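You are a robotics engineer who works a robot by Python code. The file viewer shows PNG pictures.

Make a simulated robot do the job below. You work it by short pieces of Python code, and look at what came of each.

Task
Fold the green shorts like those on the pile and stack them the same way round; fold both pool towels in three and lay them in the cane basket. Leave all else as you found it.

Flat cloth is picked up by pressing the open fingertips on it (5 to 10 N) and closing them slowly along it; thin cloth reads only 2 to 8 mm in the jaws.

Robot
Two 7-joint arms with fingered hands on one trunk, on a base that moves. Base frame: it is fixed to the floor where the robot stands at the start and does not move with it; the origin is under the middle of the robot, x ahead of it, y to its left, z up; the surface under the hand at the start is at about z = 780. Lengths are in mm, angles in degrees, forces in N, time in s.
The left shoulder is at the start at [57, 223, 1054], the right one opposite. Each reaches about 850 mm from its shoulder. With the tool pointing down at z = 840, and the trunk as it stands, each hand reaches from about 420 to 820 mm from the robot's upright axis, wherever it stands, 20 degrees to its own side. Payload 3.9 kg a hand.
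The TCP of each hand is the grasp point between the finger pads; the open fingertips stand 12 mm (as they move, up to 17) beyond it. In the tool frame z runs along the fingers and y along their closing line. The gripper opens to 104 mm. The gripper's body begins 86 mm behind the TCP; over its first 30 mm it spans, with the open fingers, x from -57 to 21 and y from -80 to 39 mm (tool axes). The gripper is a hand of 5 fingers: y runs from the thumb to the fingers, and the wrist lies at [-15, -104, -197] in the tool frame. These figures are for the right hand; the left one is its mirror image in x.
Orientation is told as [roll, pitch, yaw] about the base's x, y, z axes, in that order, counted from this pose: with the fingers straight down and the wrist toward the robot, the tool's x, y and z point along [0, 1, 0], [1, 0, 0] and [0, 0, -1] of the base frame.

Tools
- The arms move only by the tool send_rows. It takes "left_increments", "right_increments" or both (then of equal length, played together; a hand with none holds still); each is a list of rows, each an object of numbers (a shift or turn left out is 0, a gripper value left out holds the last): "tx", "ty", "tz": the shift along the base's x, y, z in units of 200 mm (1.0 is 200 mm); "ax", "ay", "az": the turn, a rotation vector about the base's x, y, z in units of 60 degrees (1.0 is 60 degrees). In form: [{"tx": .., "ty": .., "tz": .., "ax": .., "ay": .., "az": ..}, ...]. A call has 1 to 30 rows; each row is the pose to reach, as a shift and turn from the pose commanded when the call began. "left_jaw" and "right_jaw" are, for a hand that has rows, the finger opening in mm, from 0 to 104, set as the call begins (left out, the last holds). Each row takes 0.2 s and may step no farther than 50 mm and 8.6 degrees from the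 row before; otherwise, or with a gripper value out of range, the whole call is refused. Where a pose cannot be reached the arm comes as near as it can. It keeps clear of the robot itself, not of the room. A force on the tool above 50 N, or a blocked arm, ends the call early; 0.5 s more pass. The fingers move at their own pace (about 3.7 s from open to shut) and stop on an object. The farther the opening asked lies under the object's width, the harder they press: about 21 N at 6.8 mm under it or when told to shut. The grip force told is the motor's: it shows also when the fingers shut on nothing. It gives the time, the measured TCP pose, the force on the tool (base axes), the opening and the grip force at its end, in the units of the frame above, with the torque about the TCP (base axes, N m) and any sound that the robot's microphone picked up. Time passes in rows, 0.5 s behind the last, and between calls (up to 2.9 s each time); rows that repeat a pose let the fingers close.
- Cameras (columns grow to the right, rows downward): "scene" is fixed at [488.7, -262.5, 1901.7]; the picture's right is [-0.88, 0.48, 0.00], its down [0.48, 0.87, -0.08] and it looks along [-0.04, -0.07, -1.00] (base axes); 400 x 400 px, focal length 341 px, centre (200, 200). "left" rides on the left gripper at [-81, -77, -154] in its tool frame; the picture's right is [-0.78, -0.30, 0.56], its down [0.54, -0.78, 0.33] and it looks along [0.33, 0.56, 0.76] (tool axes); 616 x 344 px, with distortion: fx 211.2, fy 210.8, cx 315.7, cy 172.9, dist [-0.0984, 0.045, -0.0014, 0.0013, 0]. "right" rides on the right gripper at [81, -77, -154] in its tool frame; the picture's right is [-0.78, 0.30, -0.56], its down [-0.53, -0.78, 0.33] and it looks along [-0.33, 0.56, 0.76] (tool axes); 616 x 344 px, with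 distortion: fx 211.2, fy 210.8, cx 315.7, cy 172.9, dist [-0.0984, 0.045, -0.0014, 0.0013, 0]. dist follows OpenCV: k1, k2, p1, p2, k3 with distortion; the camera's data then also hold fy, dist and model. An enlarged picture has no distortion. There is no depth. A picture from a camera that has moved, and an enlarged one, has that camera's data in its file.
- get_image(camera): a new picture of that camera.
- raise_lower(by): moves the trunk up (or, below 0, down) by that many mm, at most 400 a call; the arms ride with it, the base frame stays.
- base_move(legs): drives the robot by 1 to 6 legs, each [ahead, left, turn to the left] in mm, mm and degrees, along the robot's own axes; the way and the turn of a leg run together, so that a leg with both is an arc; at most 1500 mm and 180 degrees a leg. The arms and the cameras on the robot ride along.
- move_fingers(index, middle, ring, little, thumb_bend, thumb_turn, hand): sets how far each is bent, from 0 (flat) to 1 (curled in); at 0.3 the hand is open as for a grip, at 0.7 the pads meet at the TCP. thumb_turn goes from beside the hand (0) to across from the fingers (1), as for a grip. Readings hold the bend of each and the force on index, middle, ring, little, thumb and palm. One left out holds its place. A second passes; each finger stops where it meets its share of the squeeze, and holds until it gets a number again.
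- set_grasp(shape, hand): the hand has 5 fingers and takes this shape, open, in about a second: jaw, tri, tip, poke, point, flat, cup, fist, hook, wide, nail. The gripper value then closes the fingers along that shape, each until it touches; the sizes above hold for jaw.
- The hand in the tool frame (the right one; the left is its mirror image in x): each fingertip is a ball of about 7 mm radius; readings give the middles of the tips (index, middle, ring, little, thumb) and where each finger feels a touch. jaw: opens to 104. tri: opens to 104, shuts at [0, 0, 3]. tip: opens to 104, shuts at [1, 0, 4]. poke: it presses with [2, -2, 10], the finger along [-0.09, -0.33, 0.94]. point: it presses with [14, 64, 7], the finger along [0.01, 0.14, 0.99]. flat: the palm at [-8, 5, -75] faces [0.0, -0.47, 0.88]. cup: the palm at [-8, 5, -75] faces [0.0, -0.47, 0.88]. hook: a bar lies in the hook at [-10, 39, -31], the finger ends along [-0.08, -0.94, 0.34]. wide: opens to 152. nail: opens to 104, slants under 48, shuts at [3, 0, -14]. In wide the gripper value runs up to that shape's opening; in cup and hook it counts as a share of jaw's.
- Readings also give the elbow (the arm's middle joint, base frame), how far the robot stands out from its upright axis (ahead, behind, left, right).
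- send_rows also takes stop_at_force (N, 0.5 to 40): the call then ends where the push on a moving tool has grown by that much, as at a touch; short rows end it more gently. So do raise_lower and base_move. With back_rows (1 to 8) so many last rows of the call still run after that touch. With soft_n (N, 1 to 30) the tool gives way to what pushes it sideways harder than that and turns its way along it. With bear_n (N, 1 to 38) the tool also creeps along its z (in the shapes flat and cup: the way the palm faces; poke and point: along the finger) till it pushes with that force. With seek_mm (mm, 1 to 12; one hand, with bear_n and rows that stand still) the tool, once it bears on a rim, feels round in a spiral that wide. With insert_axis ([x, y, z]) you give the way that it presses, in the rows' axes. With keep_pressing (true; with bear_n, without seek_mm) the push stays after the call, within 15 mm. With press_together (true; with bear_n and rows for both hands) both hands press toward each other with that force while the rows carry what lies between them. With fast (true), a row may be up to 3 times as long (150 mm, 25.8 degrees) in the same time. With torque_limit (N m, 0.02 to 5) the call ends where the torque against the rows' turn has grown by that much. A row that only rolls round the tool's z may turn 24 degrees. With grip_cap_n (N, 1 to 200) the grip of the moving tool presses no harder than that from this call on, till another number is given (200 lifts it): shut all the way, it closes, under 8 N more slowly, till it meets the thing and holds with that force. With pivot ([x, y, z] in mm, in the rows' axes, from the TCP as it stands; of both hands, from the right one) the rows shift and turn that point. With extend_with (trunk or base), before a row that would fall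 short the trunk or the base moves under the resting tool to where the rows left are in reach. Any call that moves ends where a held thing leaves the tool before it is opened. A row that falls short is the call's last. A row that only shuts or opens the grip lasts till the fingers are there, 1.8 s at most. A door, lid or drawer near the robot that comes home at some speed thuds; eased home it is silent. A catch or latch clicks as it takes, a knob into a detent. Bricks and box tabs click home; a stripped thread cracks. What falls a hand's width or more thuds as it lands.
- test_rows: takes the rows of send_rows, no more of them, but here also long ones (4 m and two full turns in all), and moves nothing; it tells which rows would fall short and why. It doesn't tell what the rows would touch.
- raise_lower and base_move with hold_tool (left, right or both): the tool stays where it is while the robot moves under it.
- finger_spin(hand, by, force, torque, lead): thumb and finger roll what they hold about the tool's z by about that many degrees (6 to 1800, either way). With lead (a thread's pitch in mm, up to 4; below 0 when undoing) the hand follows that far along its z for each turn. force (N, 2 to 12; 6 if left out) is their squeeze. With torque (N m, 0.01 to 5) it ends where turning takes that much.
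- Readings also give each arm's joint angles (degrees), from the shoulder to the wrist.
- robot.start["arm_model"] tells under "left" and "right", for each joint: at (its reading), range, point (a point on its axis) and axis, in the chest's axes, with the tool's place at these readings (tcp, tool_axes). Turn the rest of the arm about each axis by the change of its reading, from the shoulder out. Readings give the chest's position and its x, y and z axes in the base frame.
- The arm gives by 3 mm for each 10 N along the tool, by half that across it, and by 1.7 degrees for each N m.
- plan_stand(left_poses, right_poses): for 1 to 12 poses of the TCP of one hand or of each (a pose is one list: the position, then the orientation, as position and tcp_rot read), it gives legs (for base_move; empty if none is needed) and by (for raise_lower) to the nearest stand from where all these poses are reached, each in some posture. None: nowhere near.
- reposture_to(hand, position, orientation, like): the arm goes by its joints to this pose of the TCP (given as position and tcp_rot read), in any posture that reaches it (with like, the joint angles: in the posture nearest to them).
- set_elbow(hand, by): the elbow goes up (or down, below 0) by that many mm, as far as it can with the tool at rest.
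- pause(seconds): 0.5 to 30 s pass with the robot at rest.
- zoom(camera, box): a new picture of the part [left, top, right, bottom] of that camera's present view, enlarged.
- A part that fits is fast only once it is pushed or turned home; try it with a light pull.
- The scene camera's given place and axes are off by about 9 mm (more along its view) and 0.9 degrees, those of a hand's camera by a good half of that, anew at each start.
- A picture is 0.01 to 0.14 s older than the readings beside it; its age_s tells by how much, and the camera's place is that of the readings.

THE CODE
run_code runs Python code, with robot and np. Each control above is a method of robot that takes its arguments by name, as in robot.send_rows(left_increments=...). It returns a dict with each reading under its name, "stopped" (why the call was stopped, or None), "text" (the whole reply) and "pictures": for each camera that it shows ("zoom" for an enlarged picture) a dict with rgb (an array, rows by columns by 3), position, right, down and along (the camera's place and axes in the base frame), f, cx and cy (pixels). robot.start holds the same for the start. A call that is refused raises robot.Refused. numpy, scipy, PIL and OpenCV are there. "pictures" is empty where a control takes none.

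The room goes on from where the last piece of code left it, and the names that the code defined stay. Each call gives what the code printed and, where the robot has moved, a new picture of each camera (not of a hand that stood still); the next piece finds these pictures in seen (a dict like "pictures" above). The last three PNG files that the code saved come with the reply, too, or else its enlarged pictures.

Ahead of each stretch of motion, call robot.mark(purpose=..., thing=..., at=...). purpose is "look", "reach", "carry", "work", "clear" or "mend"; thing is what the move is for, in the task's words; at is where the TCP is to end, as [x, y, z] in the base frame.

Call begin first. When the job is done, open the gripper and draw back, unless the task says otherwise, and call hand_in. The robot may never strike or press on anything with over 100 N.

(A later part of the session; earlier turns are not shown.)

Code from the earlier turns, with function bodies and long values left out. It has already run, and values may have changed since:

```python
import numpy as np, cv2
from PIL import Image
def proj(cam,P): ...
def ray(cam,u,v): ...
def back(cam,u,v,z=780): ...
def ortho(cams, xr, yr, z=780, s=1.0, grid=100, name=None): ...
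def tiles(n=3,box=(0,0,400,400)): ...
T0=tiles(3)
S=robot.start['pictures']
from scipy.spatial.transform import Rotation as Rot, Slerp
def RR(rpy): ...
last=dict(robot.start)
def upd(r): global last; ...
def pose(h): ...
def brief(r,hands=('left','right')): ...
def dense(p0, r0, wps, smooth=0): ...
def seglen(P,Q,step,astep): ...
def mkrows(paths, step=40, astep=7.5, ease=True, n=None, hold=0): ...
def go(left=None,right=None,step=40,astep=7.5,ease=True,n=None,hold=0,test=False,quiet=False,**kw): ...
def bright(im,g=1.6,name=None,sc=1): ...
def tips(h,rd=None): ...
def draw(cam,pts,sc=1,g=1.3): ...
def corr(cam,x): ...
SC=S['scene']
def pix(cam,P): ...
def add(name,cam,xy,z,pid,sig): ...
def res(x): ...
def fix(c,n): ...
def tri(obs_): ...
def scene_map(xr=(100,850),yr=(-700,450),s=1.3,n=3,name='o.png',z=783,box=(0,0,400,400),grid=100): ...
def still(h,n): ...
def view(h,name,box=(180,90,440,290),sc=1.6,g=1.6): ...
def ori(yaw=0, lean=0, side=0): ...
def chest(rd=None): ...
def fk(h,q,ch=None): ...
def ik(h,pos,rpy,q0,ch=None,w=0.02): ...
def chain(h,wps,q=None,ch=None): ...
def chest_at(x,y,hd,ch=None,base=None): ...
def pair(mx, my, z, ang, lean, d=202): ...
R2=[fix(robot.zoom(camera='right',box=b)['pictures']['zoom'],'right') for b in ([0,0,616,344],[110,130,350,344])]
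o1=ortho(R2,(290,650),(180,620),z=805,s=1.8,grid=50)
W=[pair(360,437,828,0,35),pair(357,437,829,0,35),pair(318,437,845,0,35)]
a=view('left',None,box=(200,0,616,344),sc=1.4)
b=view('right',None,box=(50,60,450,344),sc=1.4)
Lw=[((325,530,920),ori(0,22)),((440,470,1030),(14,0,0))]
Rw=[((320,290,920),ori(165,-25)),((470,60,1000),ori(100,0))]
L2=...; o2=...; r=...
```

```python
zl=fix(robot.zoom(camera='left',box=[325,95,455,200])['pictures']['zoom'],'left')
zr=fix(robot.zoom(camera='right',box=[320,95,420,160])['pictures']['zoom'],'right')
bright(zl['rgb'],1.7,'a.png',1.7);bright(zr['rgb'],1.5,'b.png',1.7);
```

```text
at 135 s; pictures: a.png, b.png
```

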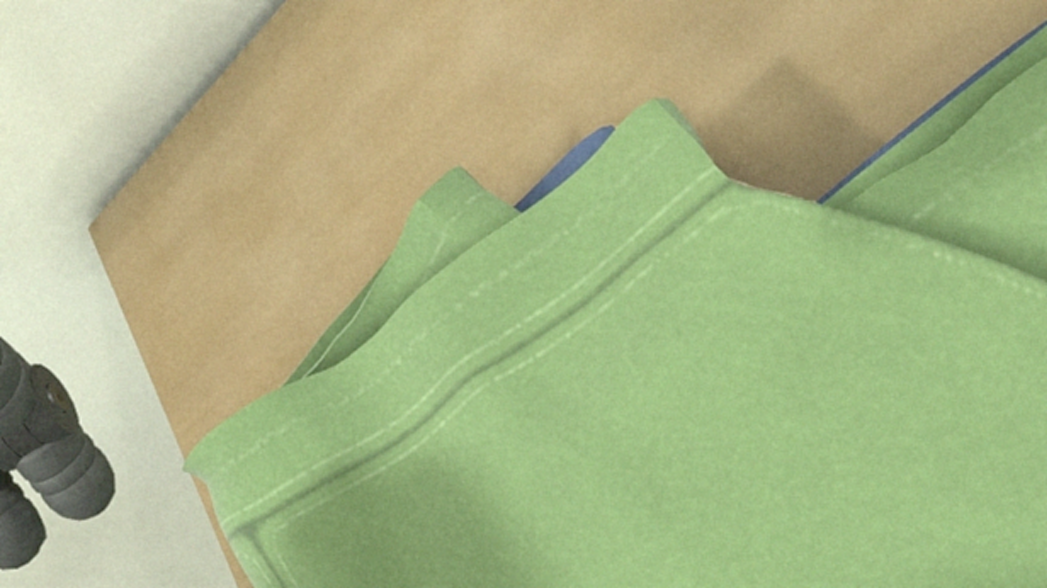

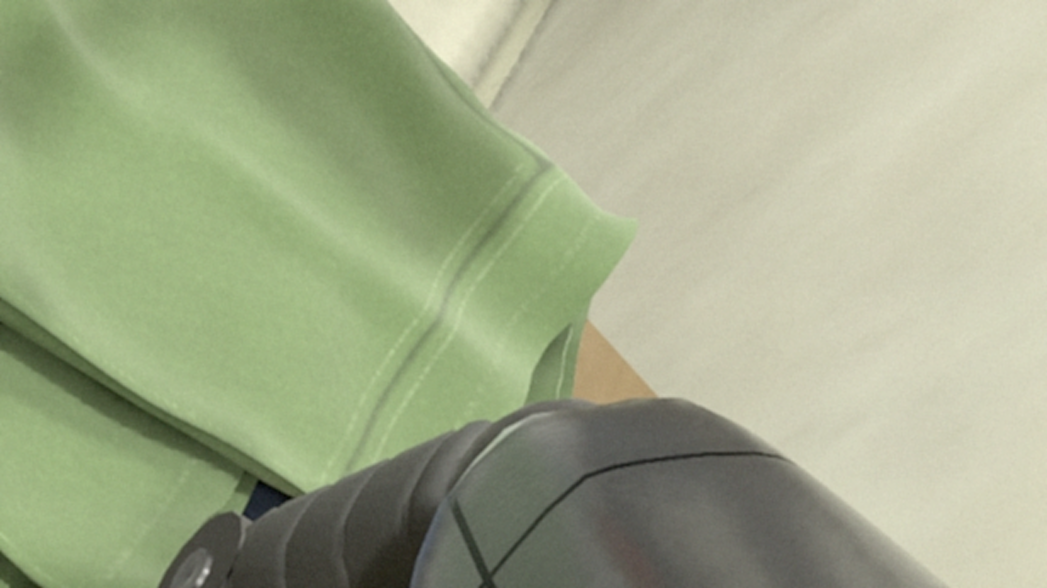

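```python
So=[fix(robot.zoom(camera='scene',box=b)['pictures']['zoom'],'scene') for b in ([155,105,255,205],[158,140,225,207],[185,108,252,175],[185,140,252,207])]
bright(ortho(So,(200,540),(-620,-320),z=795,s=3.2,grid=50),1.1,'a.png')
bright(ortho([fix(c,'scene') for c in T0],(490,810),(-680,-320),z=795,s=3.0,grid=50),1.3,'b.png')
bright(ortho([fix(c,'scene') for c in T0],(420,850),(-1120,-600),z=880,s=2.0,grid=50),1.1,'c.png');
```

```text
at 135 s; pictures: a.png, b.png, c.png
```

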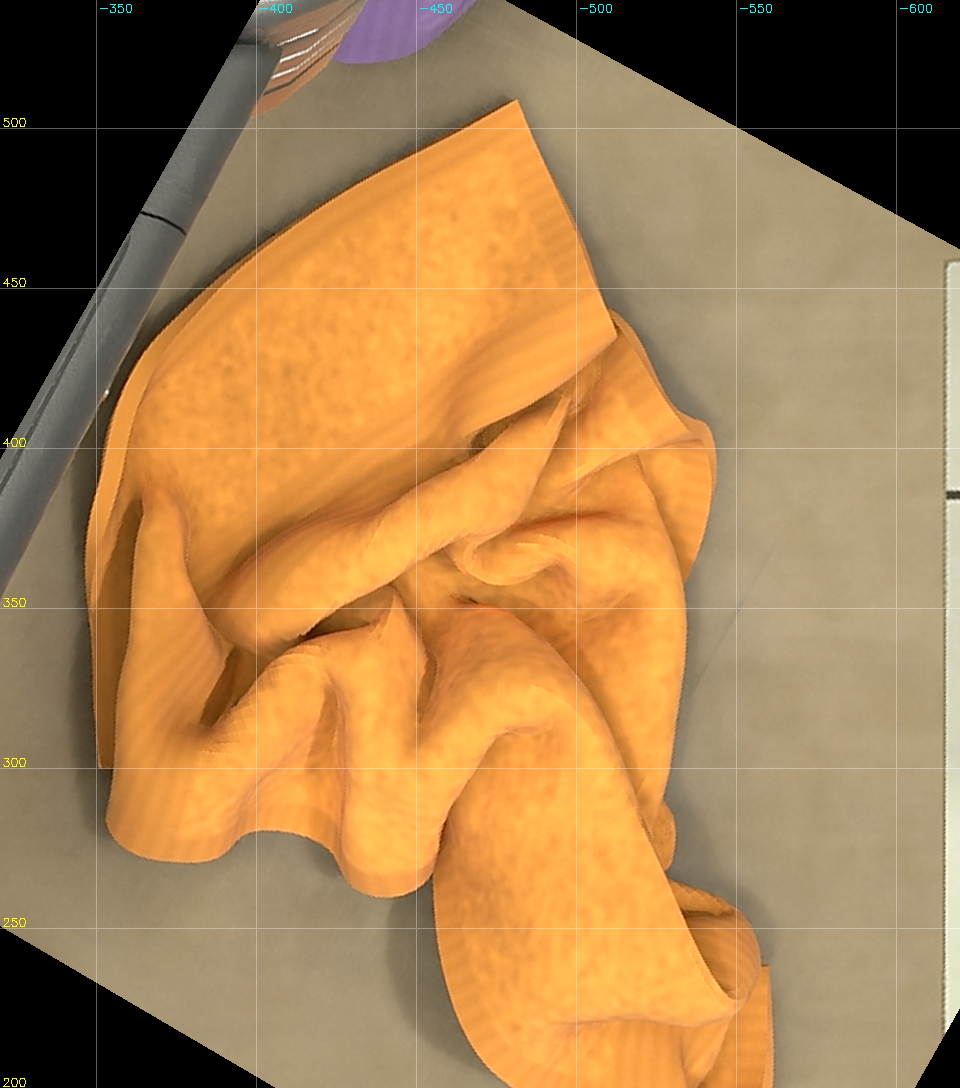

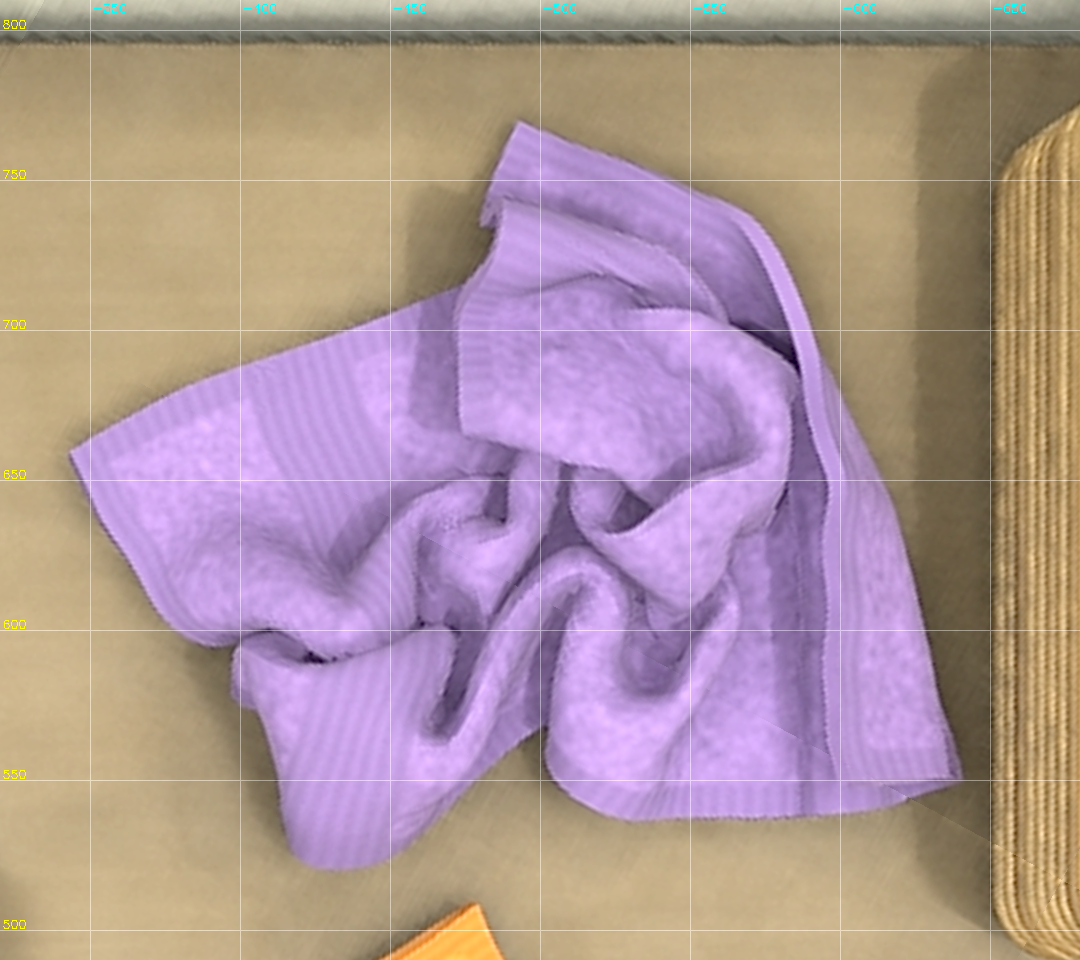

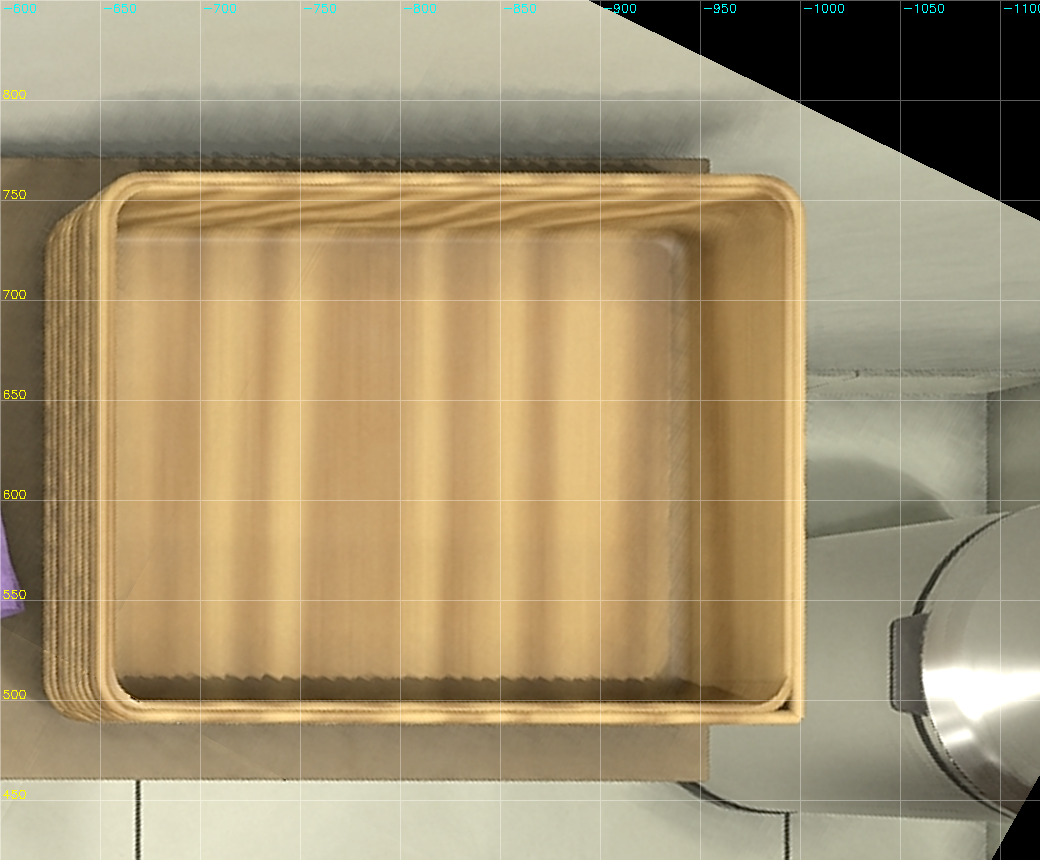

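```python
def handcam(h,pos,rpy):
    c0=S[h];p0=np.array(robot.start[h+'_position']);Rr=(RR(rpy)*RR(robot.start[h+'_tcp_rot']).inv()).as_matrix()
    c=dict(c0);c['position']=np.array(pos)+Rr@(np.array(c0['position'])-p0)
    for k in('right','down','along'):c[k]=Rr@np.array(c0[k])
    return fix(c,h)
c=handcam('right',[142.1,-277.5,801.5],[0,.1,34.8])
print('leg foot',back(c,283,283,0),'wall foot',back(c,262,310,0))
c=handcam('right',[209.7,-262.5,835.4],[.2,-41.7,29.7]);print('foot',back(c,125,197,0))
c=handcam('left',[329.9,380.1,950],[-.1,.2,-30.1]);print('foot left',back(c,403,277,0))
So=[fix(robot.zoom(camera='scene',box=b)['pictures']['zoom'],'scene') for b in ([155,100,260,205],[200,105,267,172])]
bright(ortho(So,(150,400),(-620,-320),z=795,s=3.2,grid=50),1.1,'a.png');
```

```text
leg foot [ 370.2 -581.8    0. ] wall foot [ 237.7 -614.6    0. ]
foot [767.8 566.9   0. ]
foot left [362.2 562.5   0. ]
at 135 s; pictures: a.png
```

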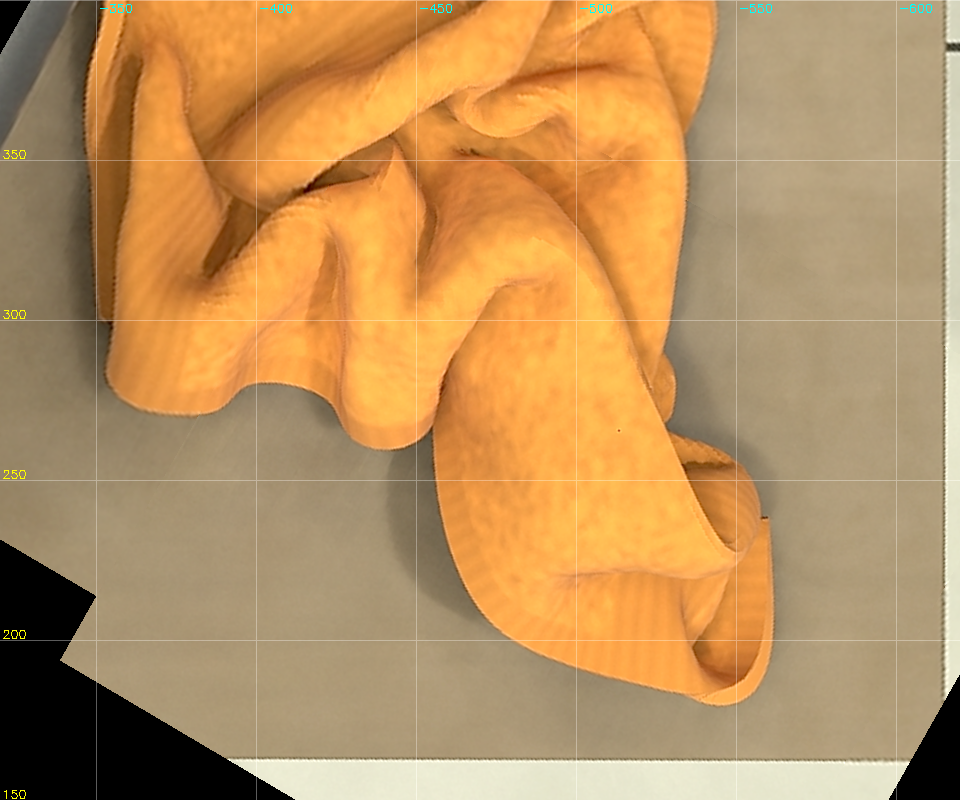

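```python
def leg_to(x,y,hd):
    bx,by,bh=last['robot x, y, heading'];th=np.radians(hd-bh)
    d=Rot.from_euler('z',-bh,degrees=True).as_matrix()[:2,:2]@np.array([x-bx,y-by])
    if abs(th)>1e-3:
        M=np.array([[np.sin(th),-(1-np.cos(th))],[1-np.cos(th),np.sin(th)]])/th;d=np.linalg.solve(M,d)
    return [float(d[0]),float(d[1]),float(hd-bh)]
robot.mark(purpose='reach',thing='purple pool towel',at=[740,-495,830])
lg=leg_to(50,-330,0);print(lg)
r=upd(robot.base_move(legs=[lg]));brief(r);print(r['robot x, y, heading'],r['left_joint angles'],r['right_joint angles'])
```

```text
[-177.200628410372, -276.8339288027695, -40.1]
t 137.9 stopped: None
  left [607.1, -163.9, 1030.9] [14.3, 0.2, -39.8] F [0.0, -0.3, 0.7] open 43.4 grip 0.1 ff [0.0, 0.0, 0.0, 0.0, 0.1, 0.1] elb [301.0, 90.0, 1154.0]
  right [368.6, -498.2, 999.7] [0.1, -0.1, 60.2] F [0.2, -0.4, 0.1] open 42.0 grip 0.1 ff [0.1, 0.0, 0.0, 0.0, 0.0, 0.0] elb [174.0, -854.0, 1174.0]
   
[48.0, -332.8, 0.6] [66.0, 40.2, -60.5, 97.4, 54.5, -70.3, 6.1] [50.2, 68.8, -58.0, 135.7, 74.7, -58.5, 2.8]
at 138 s; pictures: scene, right, left
```

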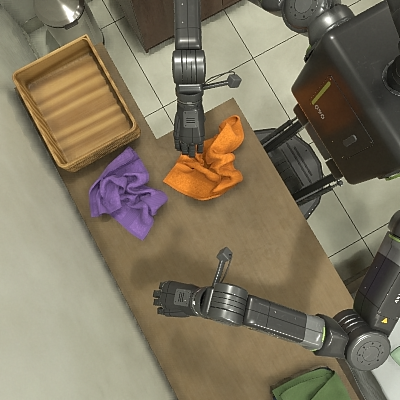

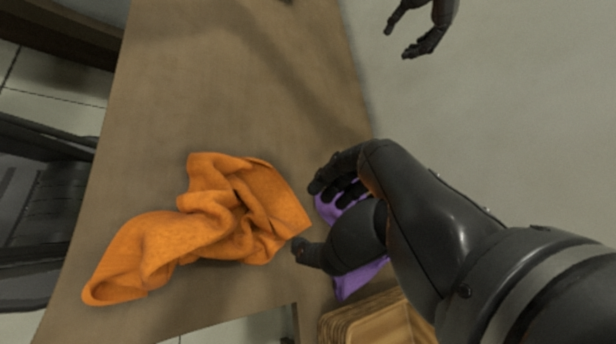

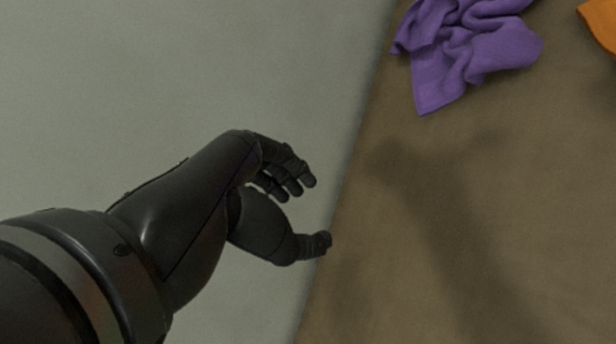

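```python
ZO=fix(robot.zoom(camera='right',box=[70,140,330,320])['pictures']['zoom'],'right')
ZP=fix(robot.zoom(camera='left',box=[375,0,555,120])['pictures']['zoom'],'left')
ZP2=fix(robot.zoom(camera='right',box=[310,240,420,320])['pictures']['zoom'],'right')
SP=fix(robot.zoom(camera='scene',box=[78,142,178,242])['pictures']['zoom'],'scene')
bright(ZO['rgb'],1.4,'a.png',2);bright(ZP['rgb'],2.0,'b.png',2);bright(ZP2['rgb'],2.0,'c.png',1.5);
```

```text
at 138 s; pictures: a.png, b.png, c.png
```

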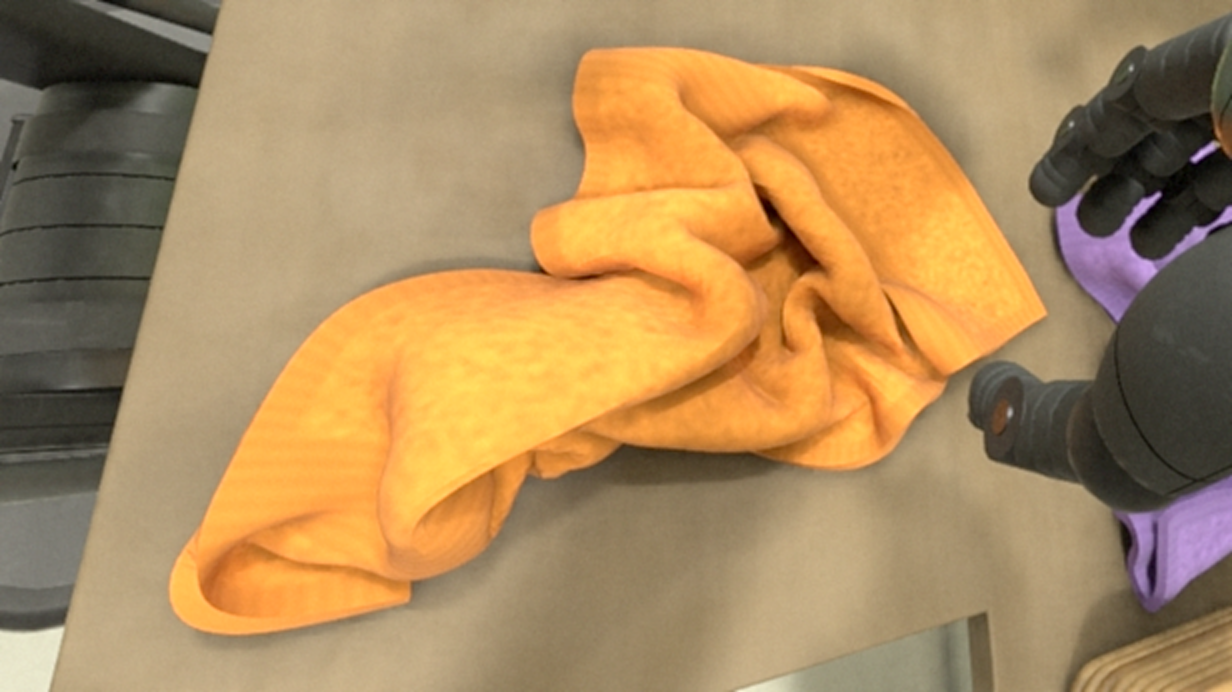

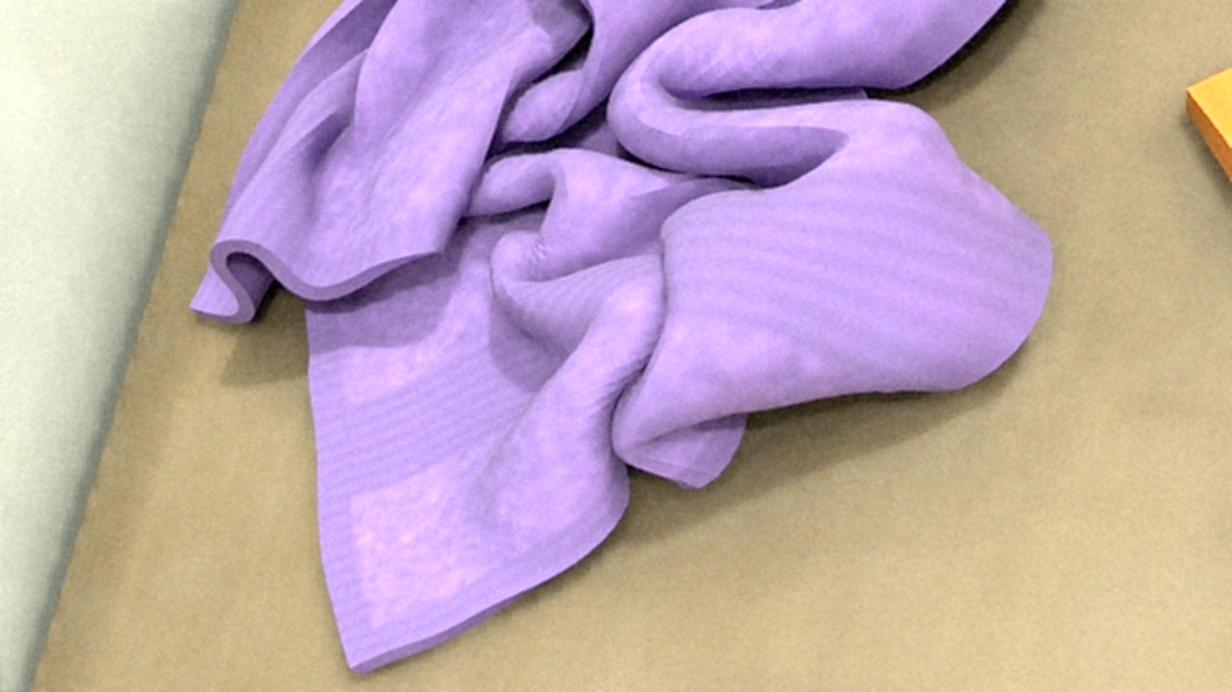

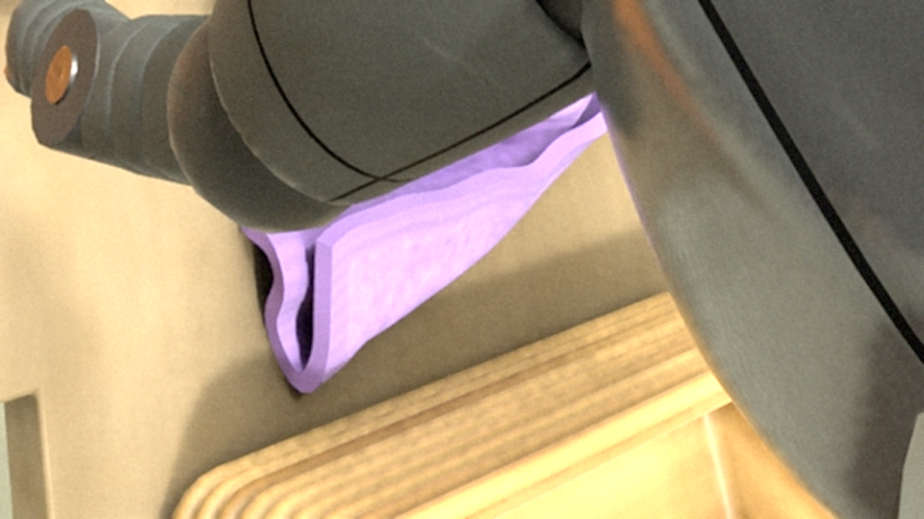

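```python
for n,c,uv,p in [('P2',ZP,(194/2,310/2),(769,-493)),('pleat top',ZP,(222/2,243/2),(743,-487)),('pleat low',ZP,(243/2,318/2),(737,-480)),('edge kink',ZP,(442/2,254/2),(666,-474)),('P1',ZP,(355/2,664/2),(658,-344)),('P3',ZP2,(328/1.5,243/1.5),(550,-597)),('P3 fold',ZP2,(305/1.5,392/1.5),(551,-640)),('O1',ZO,(1045/2,315/2),(508,-481)),('O3',ZO,(410/2,600/2),(238,-560))]:
    print(n,tri([(c,np.array(uv)),(SP,pix(SP,[*p,795]))]))
im=bright(ZP2['rgb'],2.0,sc=1.5).copy()
for k,p in {'a':(580,-595),'b':(620,-596),'c':(660,-595),'d':(700,-586)}.items():
    uv=pix(SP,[*p,795])
    for z in (790,800,810,820,830,840):
        u,v=pix(ZP2,back(SP,*uv,z))*1.5
        cv2.circle(im,(int(u),int(v)),2,(255,0,0) if z!=800 else (0,0,255),-1)
    cv2.putText(im,k,(int(u)+4,int(v)),0,.6,(255,255,0),2)
Image.fromarray(im).save('a.png')
```

```text
P2 [ 774.5 -496.6  775.1]
pleat top [ 735.2 -482.4  823.1]
pleat low [ 740.3 -480.   787.1]
edge kink [ 664.1 -472.7  803.5]
P1 [ 659.8 -344.3  785.2]
P3 [ 549.2 -593.4  811.6]
P3 fold [ 551.4 -641.4  786.7]
O1 [ 508.2 -482.9  784.4]
O3 [ 239.9 -559.3  800.3]
at 138 s; pictures: a.png
```

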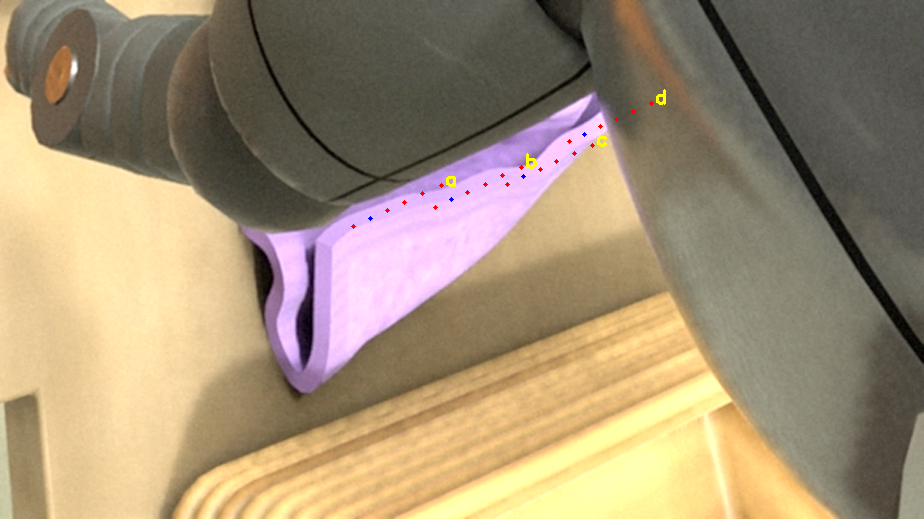

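```python
zb=fix(robot.zoom(camera='right',box=[300,270,450,344])['pictures']['zoom'],'right')
im=bright(zb['rgb'],1.6,sc=2).copy()
SCf=fix(SC,'scene')
for z,col in ((860,(255,0,0)),(880,(0,255,0)),(900,(0,0,255)),(920,(255,0,255))):
    for x in np.arange(500,760,10):
        for p in ([x,-650,880],[494,-650-(x-500),880]):
            u,v=pix(zb,back(SCf,*pix(SCf,p),z))*2
            if abs(u)<5000: cv2.circle(im,(int(u),int(v)),2,col,-1)
Image.fromarray(im).save('a.png')
Rw=[((470,-540,960),ori(0,10)),((560,-575,880),ori(-70,25)),((568,-600,815),ori(-80,30))]
chain('right',Rw)
go(right=Rw,test=True);
```

```text
r (470, -540, 960) [ 34.  55. -51. 132.  19. -79.  64.] 0.0 0.0 [ 184. -815. 1092.]
r (560, -575, 880) [  32.    9.  -41.   80.  -37. -111.   90.] 0.0 0.0 [ 244. -593.  982.]
r (568, -600, 815) [  32.   -0.  -32.   55.  -49. -102.  102.] 0.0 0.0 [ 250. -543.  984.]
every row is in reach
right fingertips at the last pose, as now bent (base frame): [[579.0, -623.0, 826.0], [562.0, -626.0, 826.0], [546.0, -628.0, 830.0], [531.0, -627.0, 841.0], [564.0, -575.0, 798.0]]
at 138 s; pictures: scene, a.png
```

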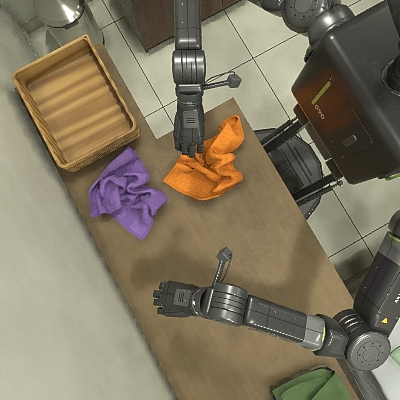

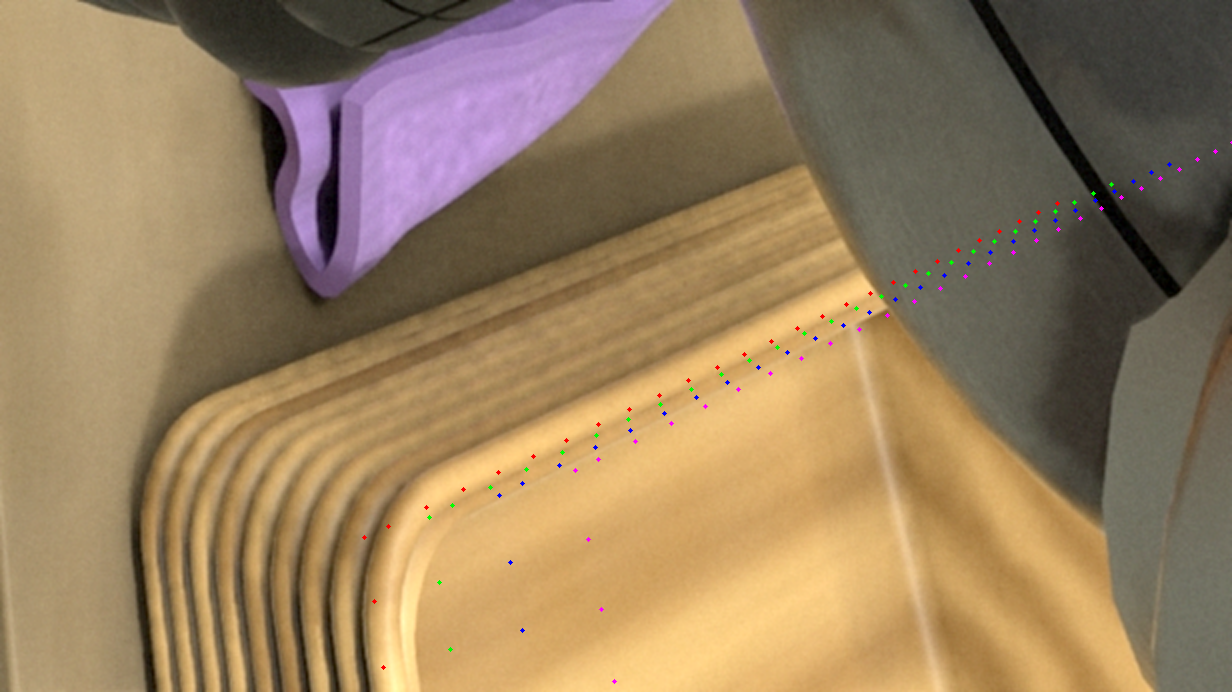

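```python
robot.mark(purpose='reach',thing='purple pool towel, corner',at=[568,-606,815])
Rw=[((470,-540,960),ori(0,10)),((560,-578,885),ori(-68,20)),((567,-600,835),ori(-80,22)),((568,-606,816),ori(-80,22))]
Lw=[((640,-230,1000),ori(-30,5)),((670,-290,960),ori(-20,5)),((680,-310,945),ori(-15,5)),((685,-320,940),ori(-15,5))]
r=go(left=Lw,right=Rw,left_jaw=34,right_jaw=42)
print(tips('right'))
view('right','a.png',box=(220,130,420,300),g=1.9);
```

```text
t 143.1 stopped: None
  left [685.2, -319.5, 939.3] [-0.2, -4.9, -15.2] F [-0.1, -0.4, 1.0] open 35.3 grip 0.0 ff [0.0, 0.0, 0.0, 0.1, 0.1, 0.0] elb [349.0, -66.0, 1105.0]
  right [568.3, -604.8, 815.7] [0.1, -21.8, -79.9] F [0.3, 0.1, -0.3] open 42.0 grip 0.1 ff [0.1, 0.0, 0.0, 0.0, 0.0, 0.1] elb [275.0, -610.0, 1009.0]
   left joints allow a turn about the tool's z of: [60.0, -70.0] | right joints allow a turn about the tool's z of: [50.0, -220.0]
[[ 579.5 -631.   821.9]
 [ 561.7 -633.6  822.5]
 [ 546.7 -636.5  826.4]
 [ 531.6 -636.4  837.7]
 [ 563.3 -579.7  801.9]]
at 143 s; pictures: scene, right, left, a.png
```

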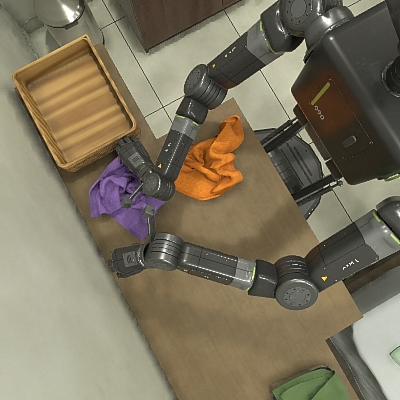

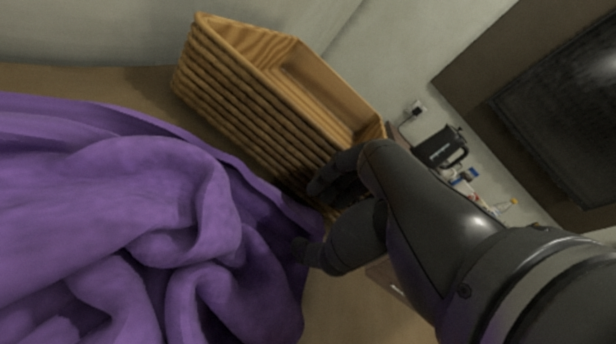

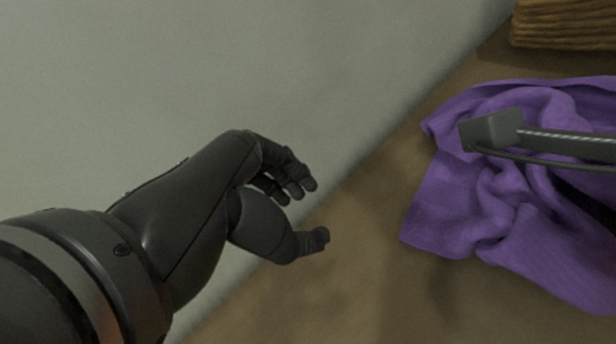

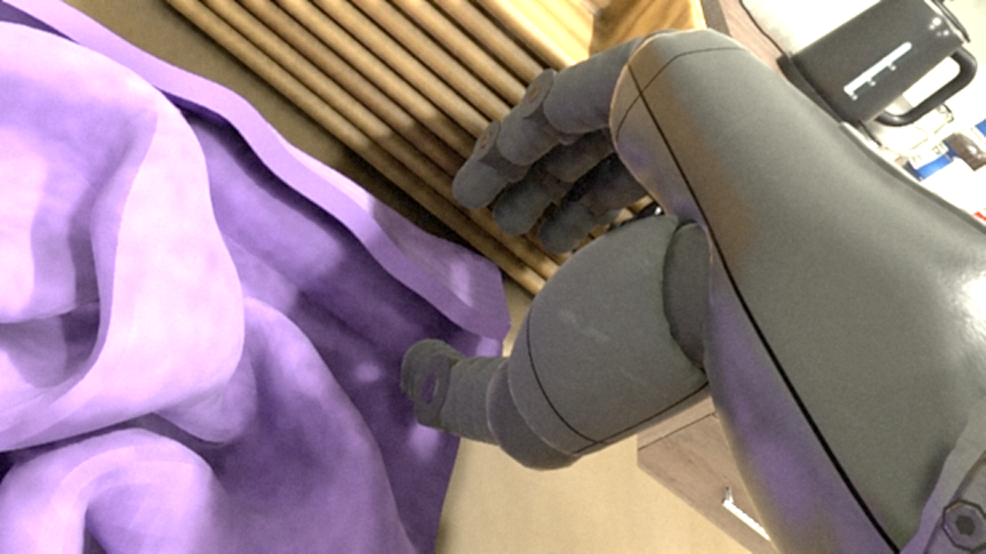

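```python
r=go(right=[((569,-610,811),ori(-80,22))],n=2,hold=7,right_jaw=0);print(r['right_fingertips'])
view('right','a.png',box=(220,130,420,300),g=1.9);
```

```text
t 145.3 stopped: None
  right [569.3, -609.7, 811.8] [-0.3, -22.2, -79.8] F [0.3, 0.0, -0.3] open 0.0 grip 20.9 ff [0.0, 0.1, 0.1, 0.0, 0.1, 0.0] elb [276.0, -610.0, 1009.0]
   right joints allow a turn about the tool's z of: [50.0, -220.0]
[[3.4, 2.8, 4.1], [-13.9, 1.1, 5.2], [-27.0, -0.8, -0.4], [-43.4, 2.8, -12.2], [-0.4, -11.4, 3.7]]
at 146 s; pictures: scene, right, a.png
```

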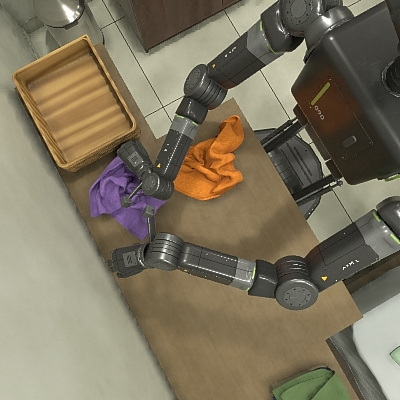

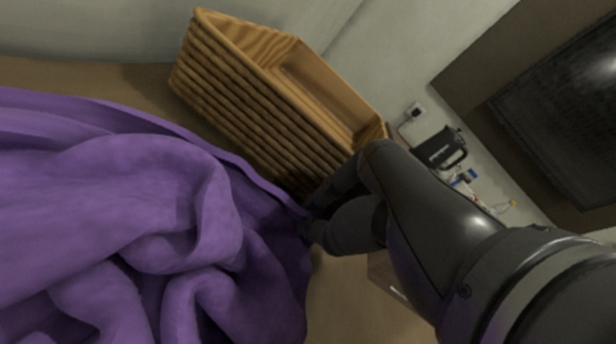

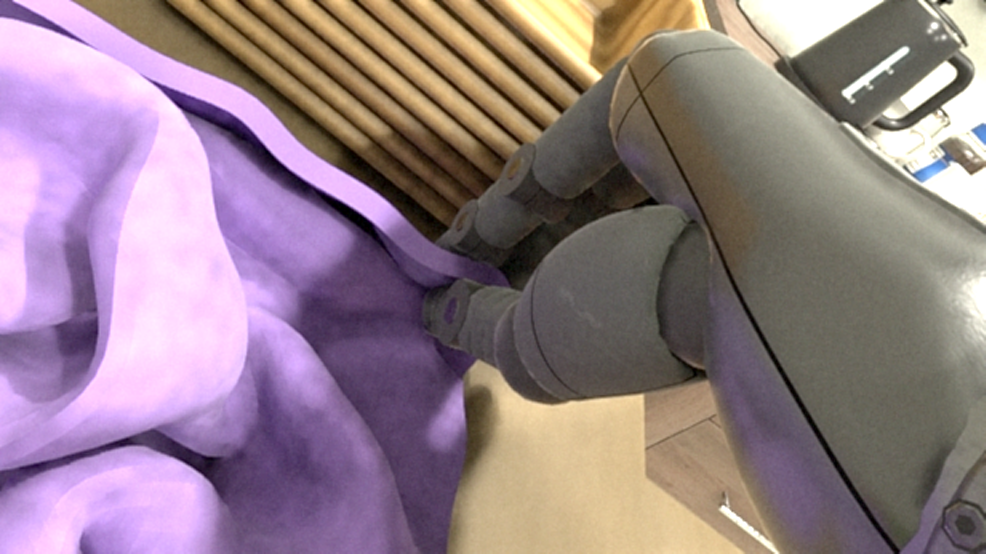

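```python
robot.mark(purpose='work',thing='purple pool towel, spread it',at=[485,-590,885])
r=go(right=[((555,-600,860),ori(-77,15)),((485,-590,890),ori(-65,5))],step=25)
SP=fix(robot.zoom(camera='scene',box=[90,150,170,230])['pictures']['zoom'],'scene')
bright(ortho(SP,(560,810),(-640,-390),z=795,s=3.2,grid=50),1.3,'a.png')
ZP=fix(robot.zoom(camera='left',box=[400,40,616,200])['pictures']['zoom'],'left');bright(ZP['rgb'],2,'b.png',1.6)
ZP2=fix(robot.zoom(camera='right',box=[60,60,340,260])['pictures']['zoom'],'right');bright(ZP2['rgb'],1.8,'c.png',1.6);
```

```text
t 147.3 stopped: None
  right [484.8, -590.1, 889.8] [0.2, -4.7, -65.2] F [0.1, 0.1, -0.6] open 0.0 grip 20.9 ff [0.0, 0.1, 0.1, 0.0, 0.0, 0.0] elb [182.0, -631.0, 956.0]
   right joints allow a turn about the tool's z of: [30.0, -290.0]
at 148 s; pictures: scene, right, a.png, b.png, c.png
```

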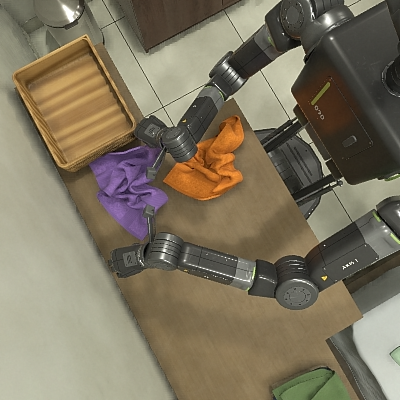

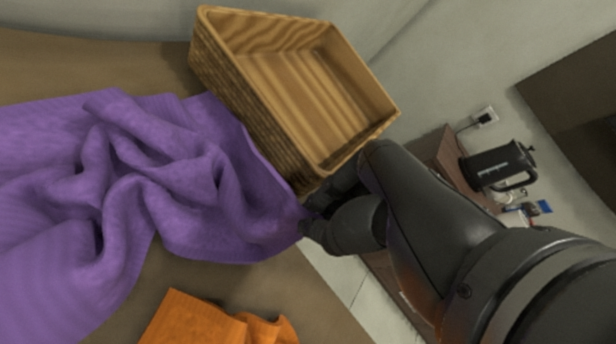

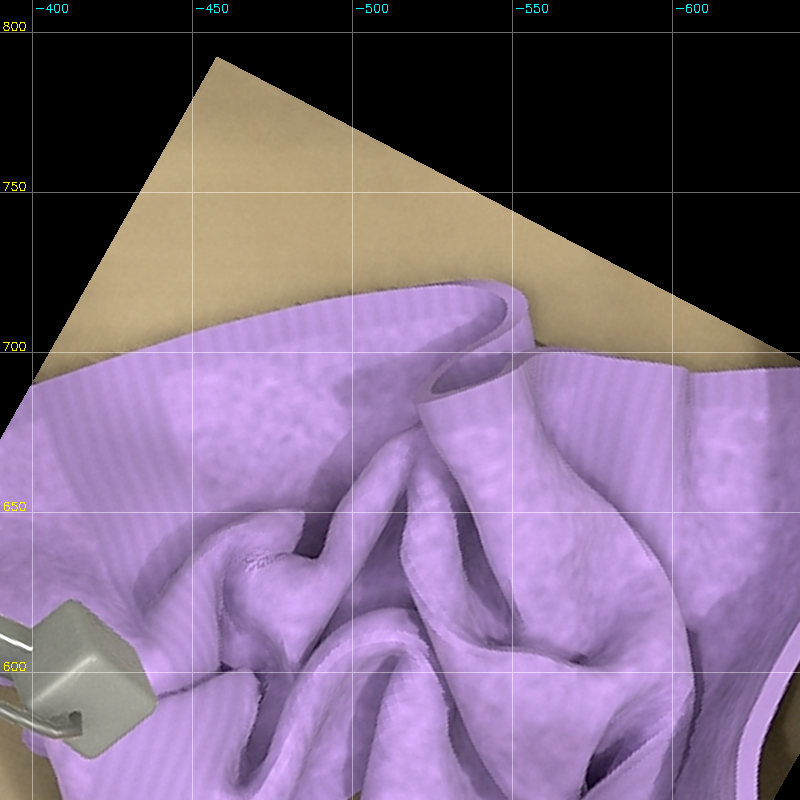

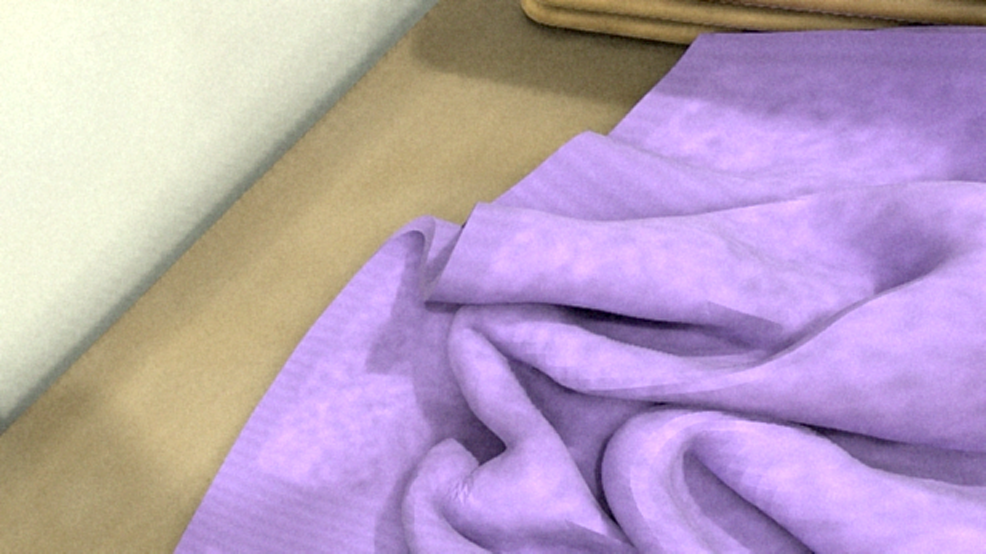

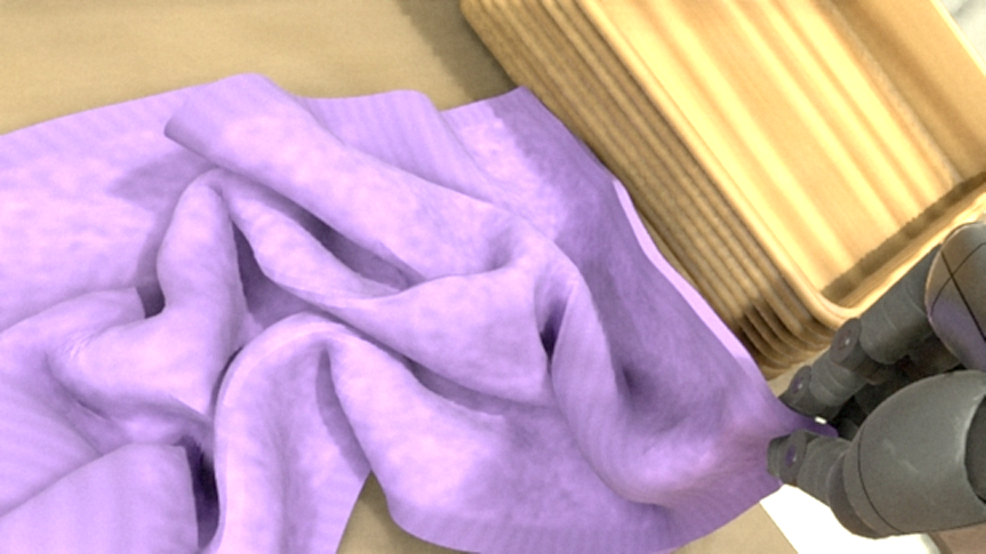

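```python
T1=scene_map(xr=(420,810),yr=(-720,-300),s=2.4,box=(70,110,190,250),z=795,n=2,grid=50)
SP=fix(robot.zoom(camera='scene',box=[75,135,142,202])['pictures']['zoom'],'scene')
print(tri([(ZP,(700/1.6,35/1.6)),(ZP2,(523/1.6,89/1.6))]))
```

```text
[ 699.9 -656.7  786.9]
at 148 s; pictures: o.png
```

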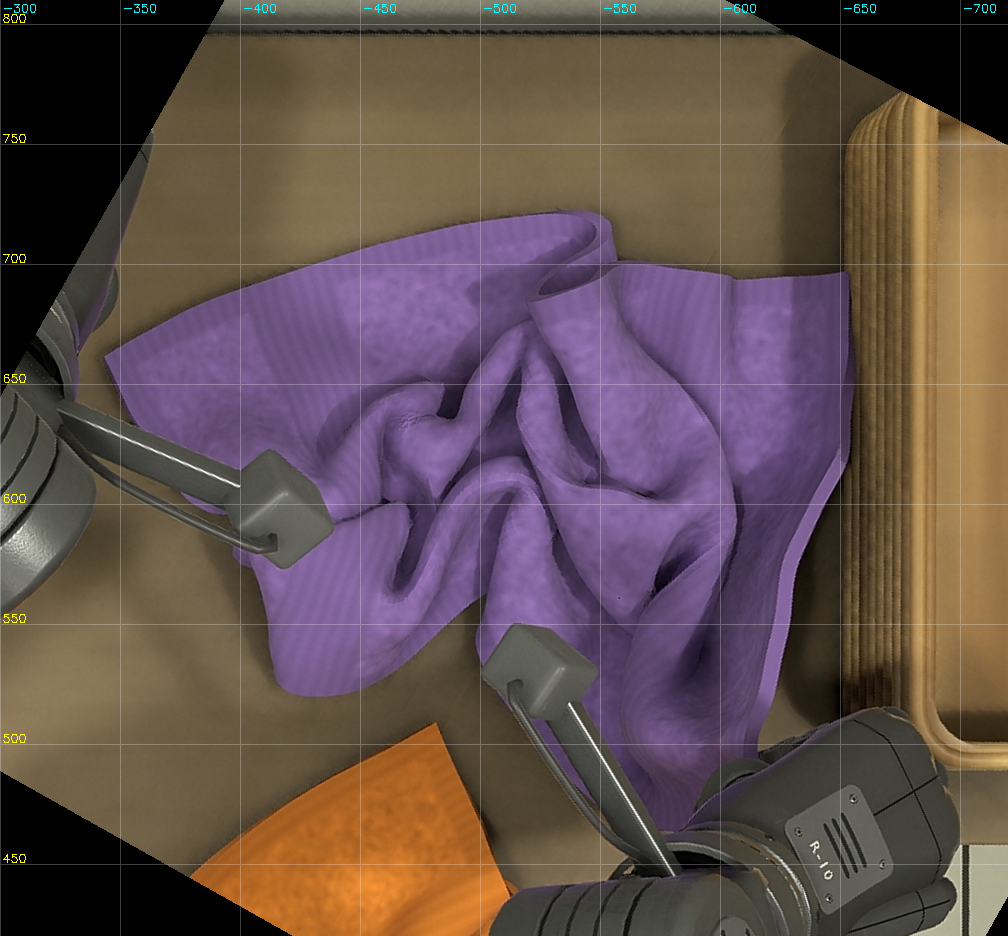

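```python
def chest_model(x,y,hd,tr):
    f=tr/190.;p=np.array([17.5+f*(-50),0,1059.5+tr]);pit=9.48+f*(0.25-9.48)
    Rz=Rot.from_euler('z',hd,degrees=True).as_matrix()
    return Rz@p+np.array([x,y,0]),Rz@Rot.from_euler('y',pit,degrees=True).as_matrix()
print(chest(),last['trunk travel left (down, up)'])
for st in [(50,-450,0,190),(50,-450,0,90),(70,-450,0,60),(60,-333,-20,60),(60,-400,-15,120)]:
    ch=chest_model(*st);print(st)
    chain('left',[((678,-622,795),ori(0,0))],None,ch)
    chain('right',[((485,-590,890),ori(-65,5))],None,ch)
ch=chest_model(60,-450,0,200)
chain('left',[((640,-500,1280),ori(20,30)),((720,-70,1280),ori(0,40)),((450,-70,950),ori(0,30)),((590,-70,815),ori(0,0))],None,ch)
chain('right',[((430,-600,1280),ori(-45,30)),((720,-310,1280),ori(0,40)),((450,-310,950),ori(0,30)),((590,-310,815),ori(0,0))],None,ch);
```

```text
(array([  22.6, -333.3, 1251.6]), array([[ 1., -0.,  0.],
       [ 0.,  1., -0.],
       [-0.,  0.,  1.]])) [-366.0, 25.0]
(50, -450, 0, 190)
l (678, -622, 795) [ 61. -23. -90.  17.  31. -37.  69.] 39.9 9.9 [ 313. -373. 1108.]
r (485, -590, 890) [  19.   -9.  -25.   98.  -46. -112.   71.] 0.0 0.0 [ 175. -611.  950.]
(50, -450, 0, 90)
l (678, -622, 795) [ 77. -23. -90.  27.  42. -55.  65.] 9.1 3.2 [ 361. -373. 1055.]
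r (485, -590, 890) [  25.  -23.  -19.  111.  -66. -115.   48.] 0.6 0.3 [ 202. -539.  872.]
(70, -450, 0, 60)
l (678, -622, 795) [ 76. -22. -75.  35.  29. -68.  63.] 0.0 0.0 [ 389. -368. 1018.]
r (485, -590, 890) [  23.  -23.  -23.  120.  -70. -115.   44.] 8.2 4.8 [ 212. -537.  835.]
(60, -333, -20, 60)
l (678, -622, 795) [ 81. -22. -71.  16.  28. -65.  67.] 0.2 0.1 [ 397. -365. 1040.]
r (485, -590, 890) [  35.  -19.  -23.  107.  -51. -115.   41.] 0.0 0.0 [ 214. -503.  856.]
(60, -400, -15, 120)
l (678, -622, 795) [ 71. -19. -72.  18.  25. -58.  66.] 0.1 0.0 [ 381. -385. 1067.]
r (485, -590, 890) [  28.  -15.  -31.  102.  -47. -115.   57.] 0.0 0.0 [ 189. -566.  898.]
l (640, -500, 1280) [  97.   -4.  -73.   73.   22. -105.   77.] 0.0 0.0 [ 385. -271. 1307.]
l (720, -70, 1280) [ 86.  59. -65.  85.  48. -42.  35.] 0.0 0.0 [ 248.   44. 1255.]
l (450, -70, 950) [ 51.  91. -95. 126. -34. -40. 117.] 0.0 0.0 [  74.  101. 1249.]
l (590, -70, 815) [  69.   55. -105.   77.   49.  -26.   53.] 0.0 0.0 [ 250.   32. 1182.]
r (430, -600, 1280) [  46.  -23.  -33.  128.  -81. -115.    3.] 13.1 7.4 [ 291. -535. 1068.]
r (720, -310, 1280) [ 78. -22. -41.  55. -16. -71.  49.] 0.0 0.0 [ 359. -539. 1214.]
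r (450, -310, 950) [ 27.  -8. -74.  98. -40. -92.  67.] 0.0 0.0 [ 214. -610.  976.]
r (590, -310, 815) [ 48. -17. -63.  43.   2. -63.  63.] 0.0 0.0 [ 298. -558. 1062.]
at 148 s; pictures: none, as the robot has not moved
```

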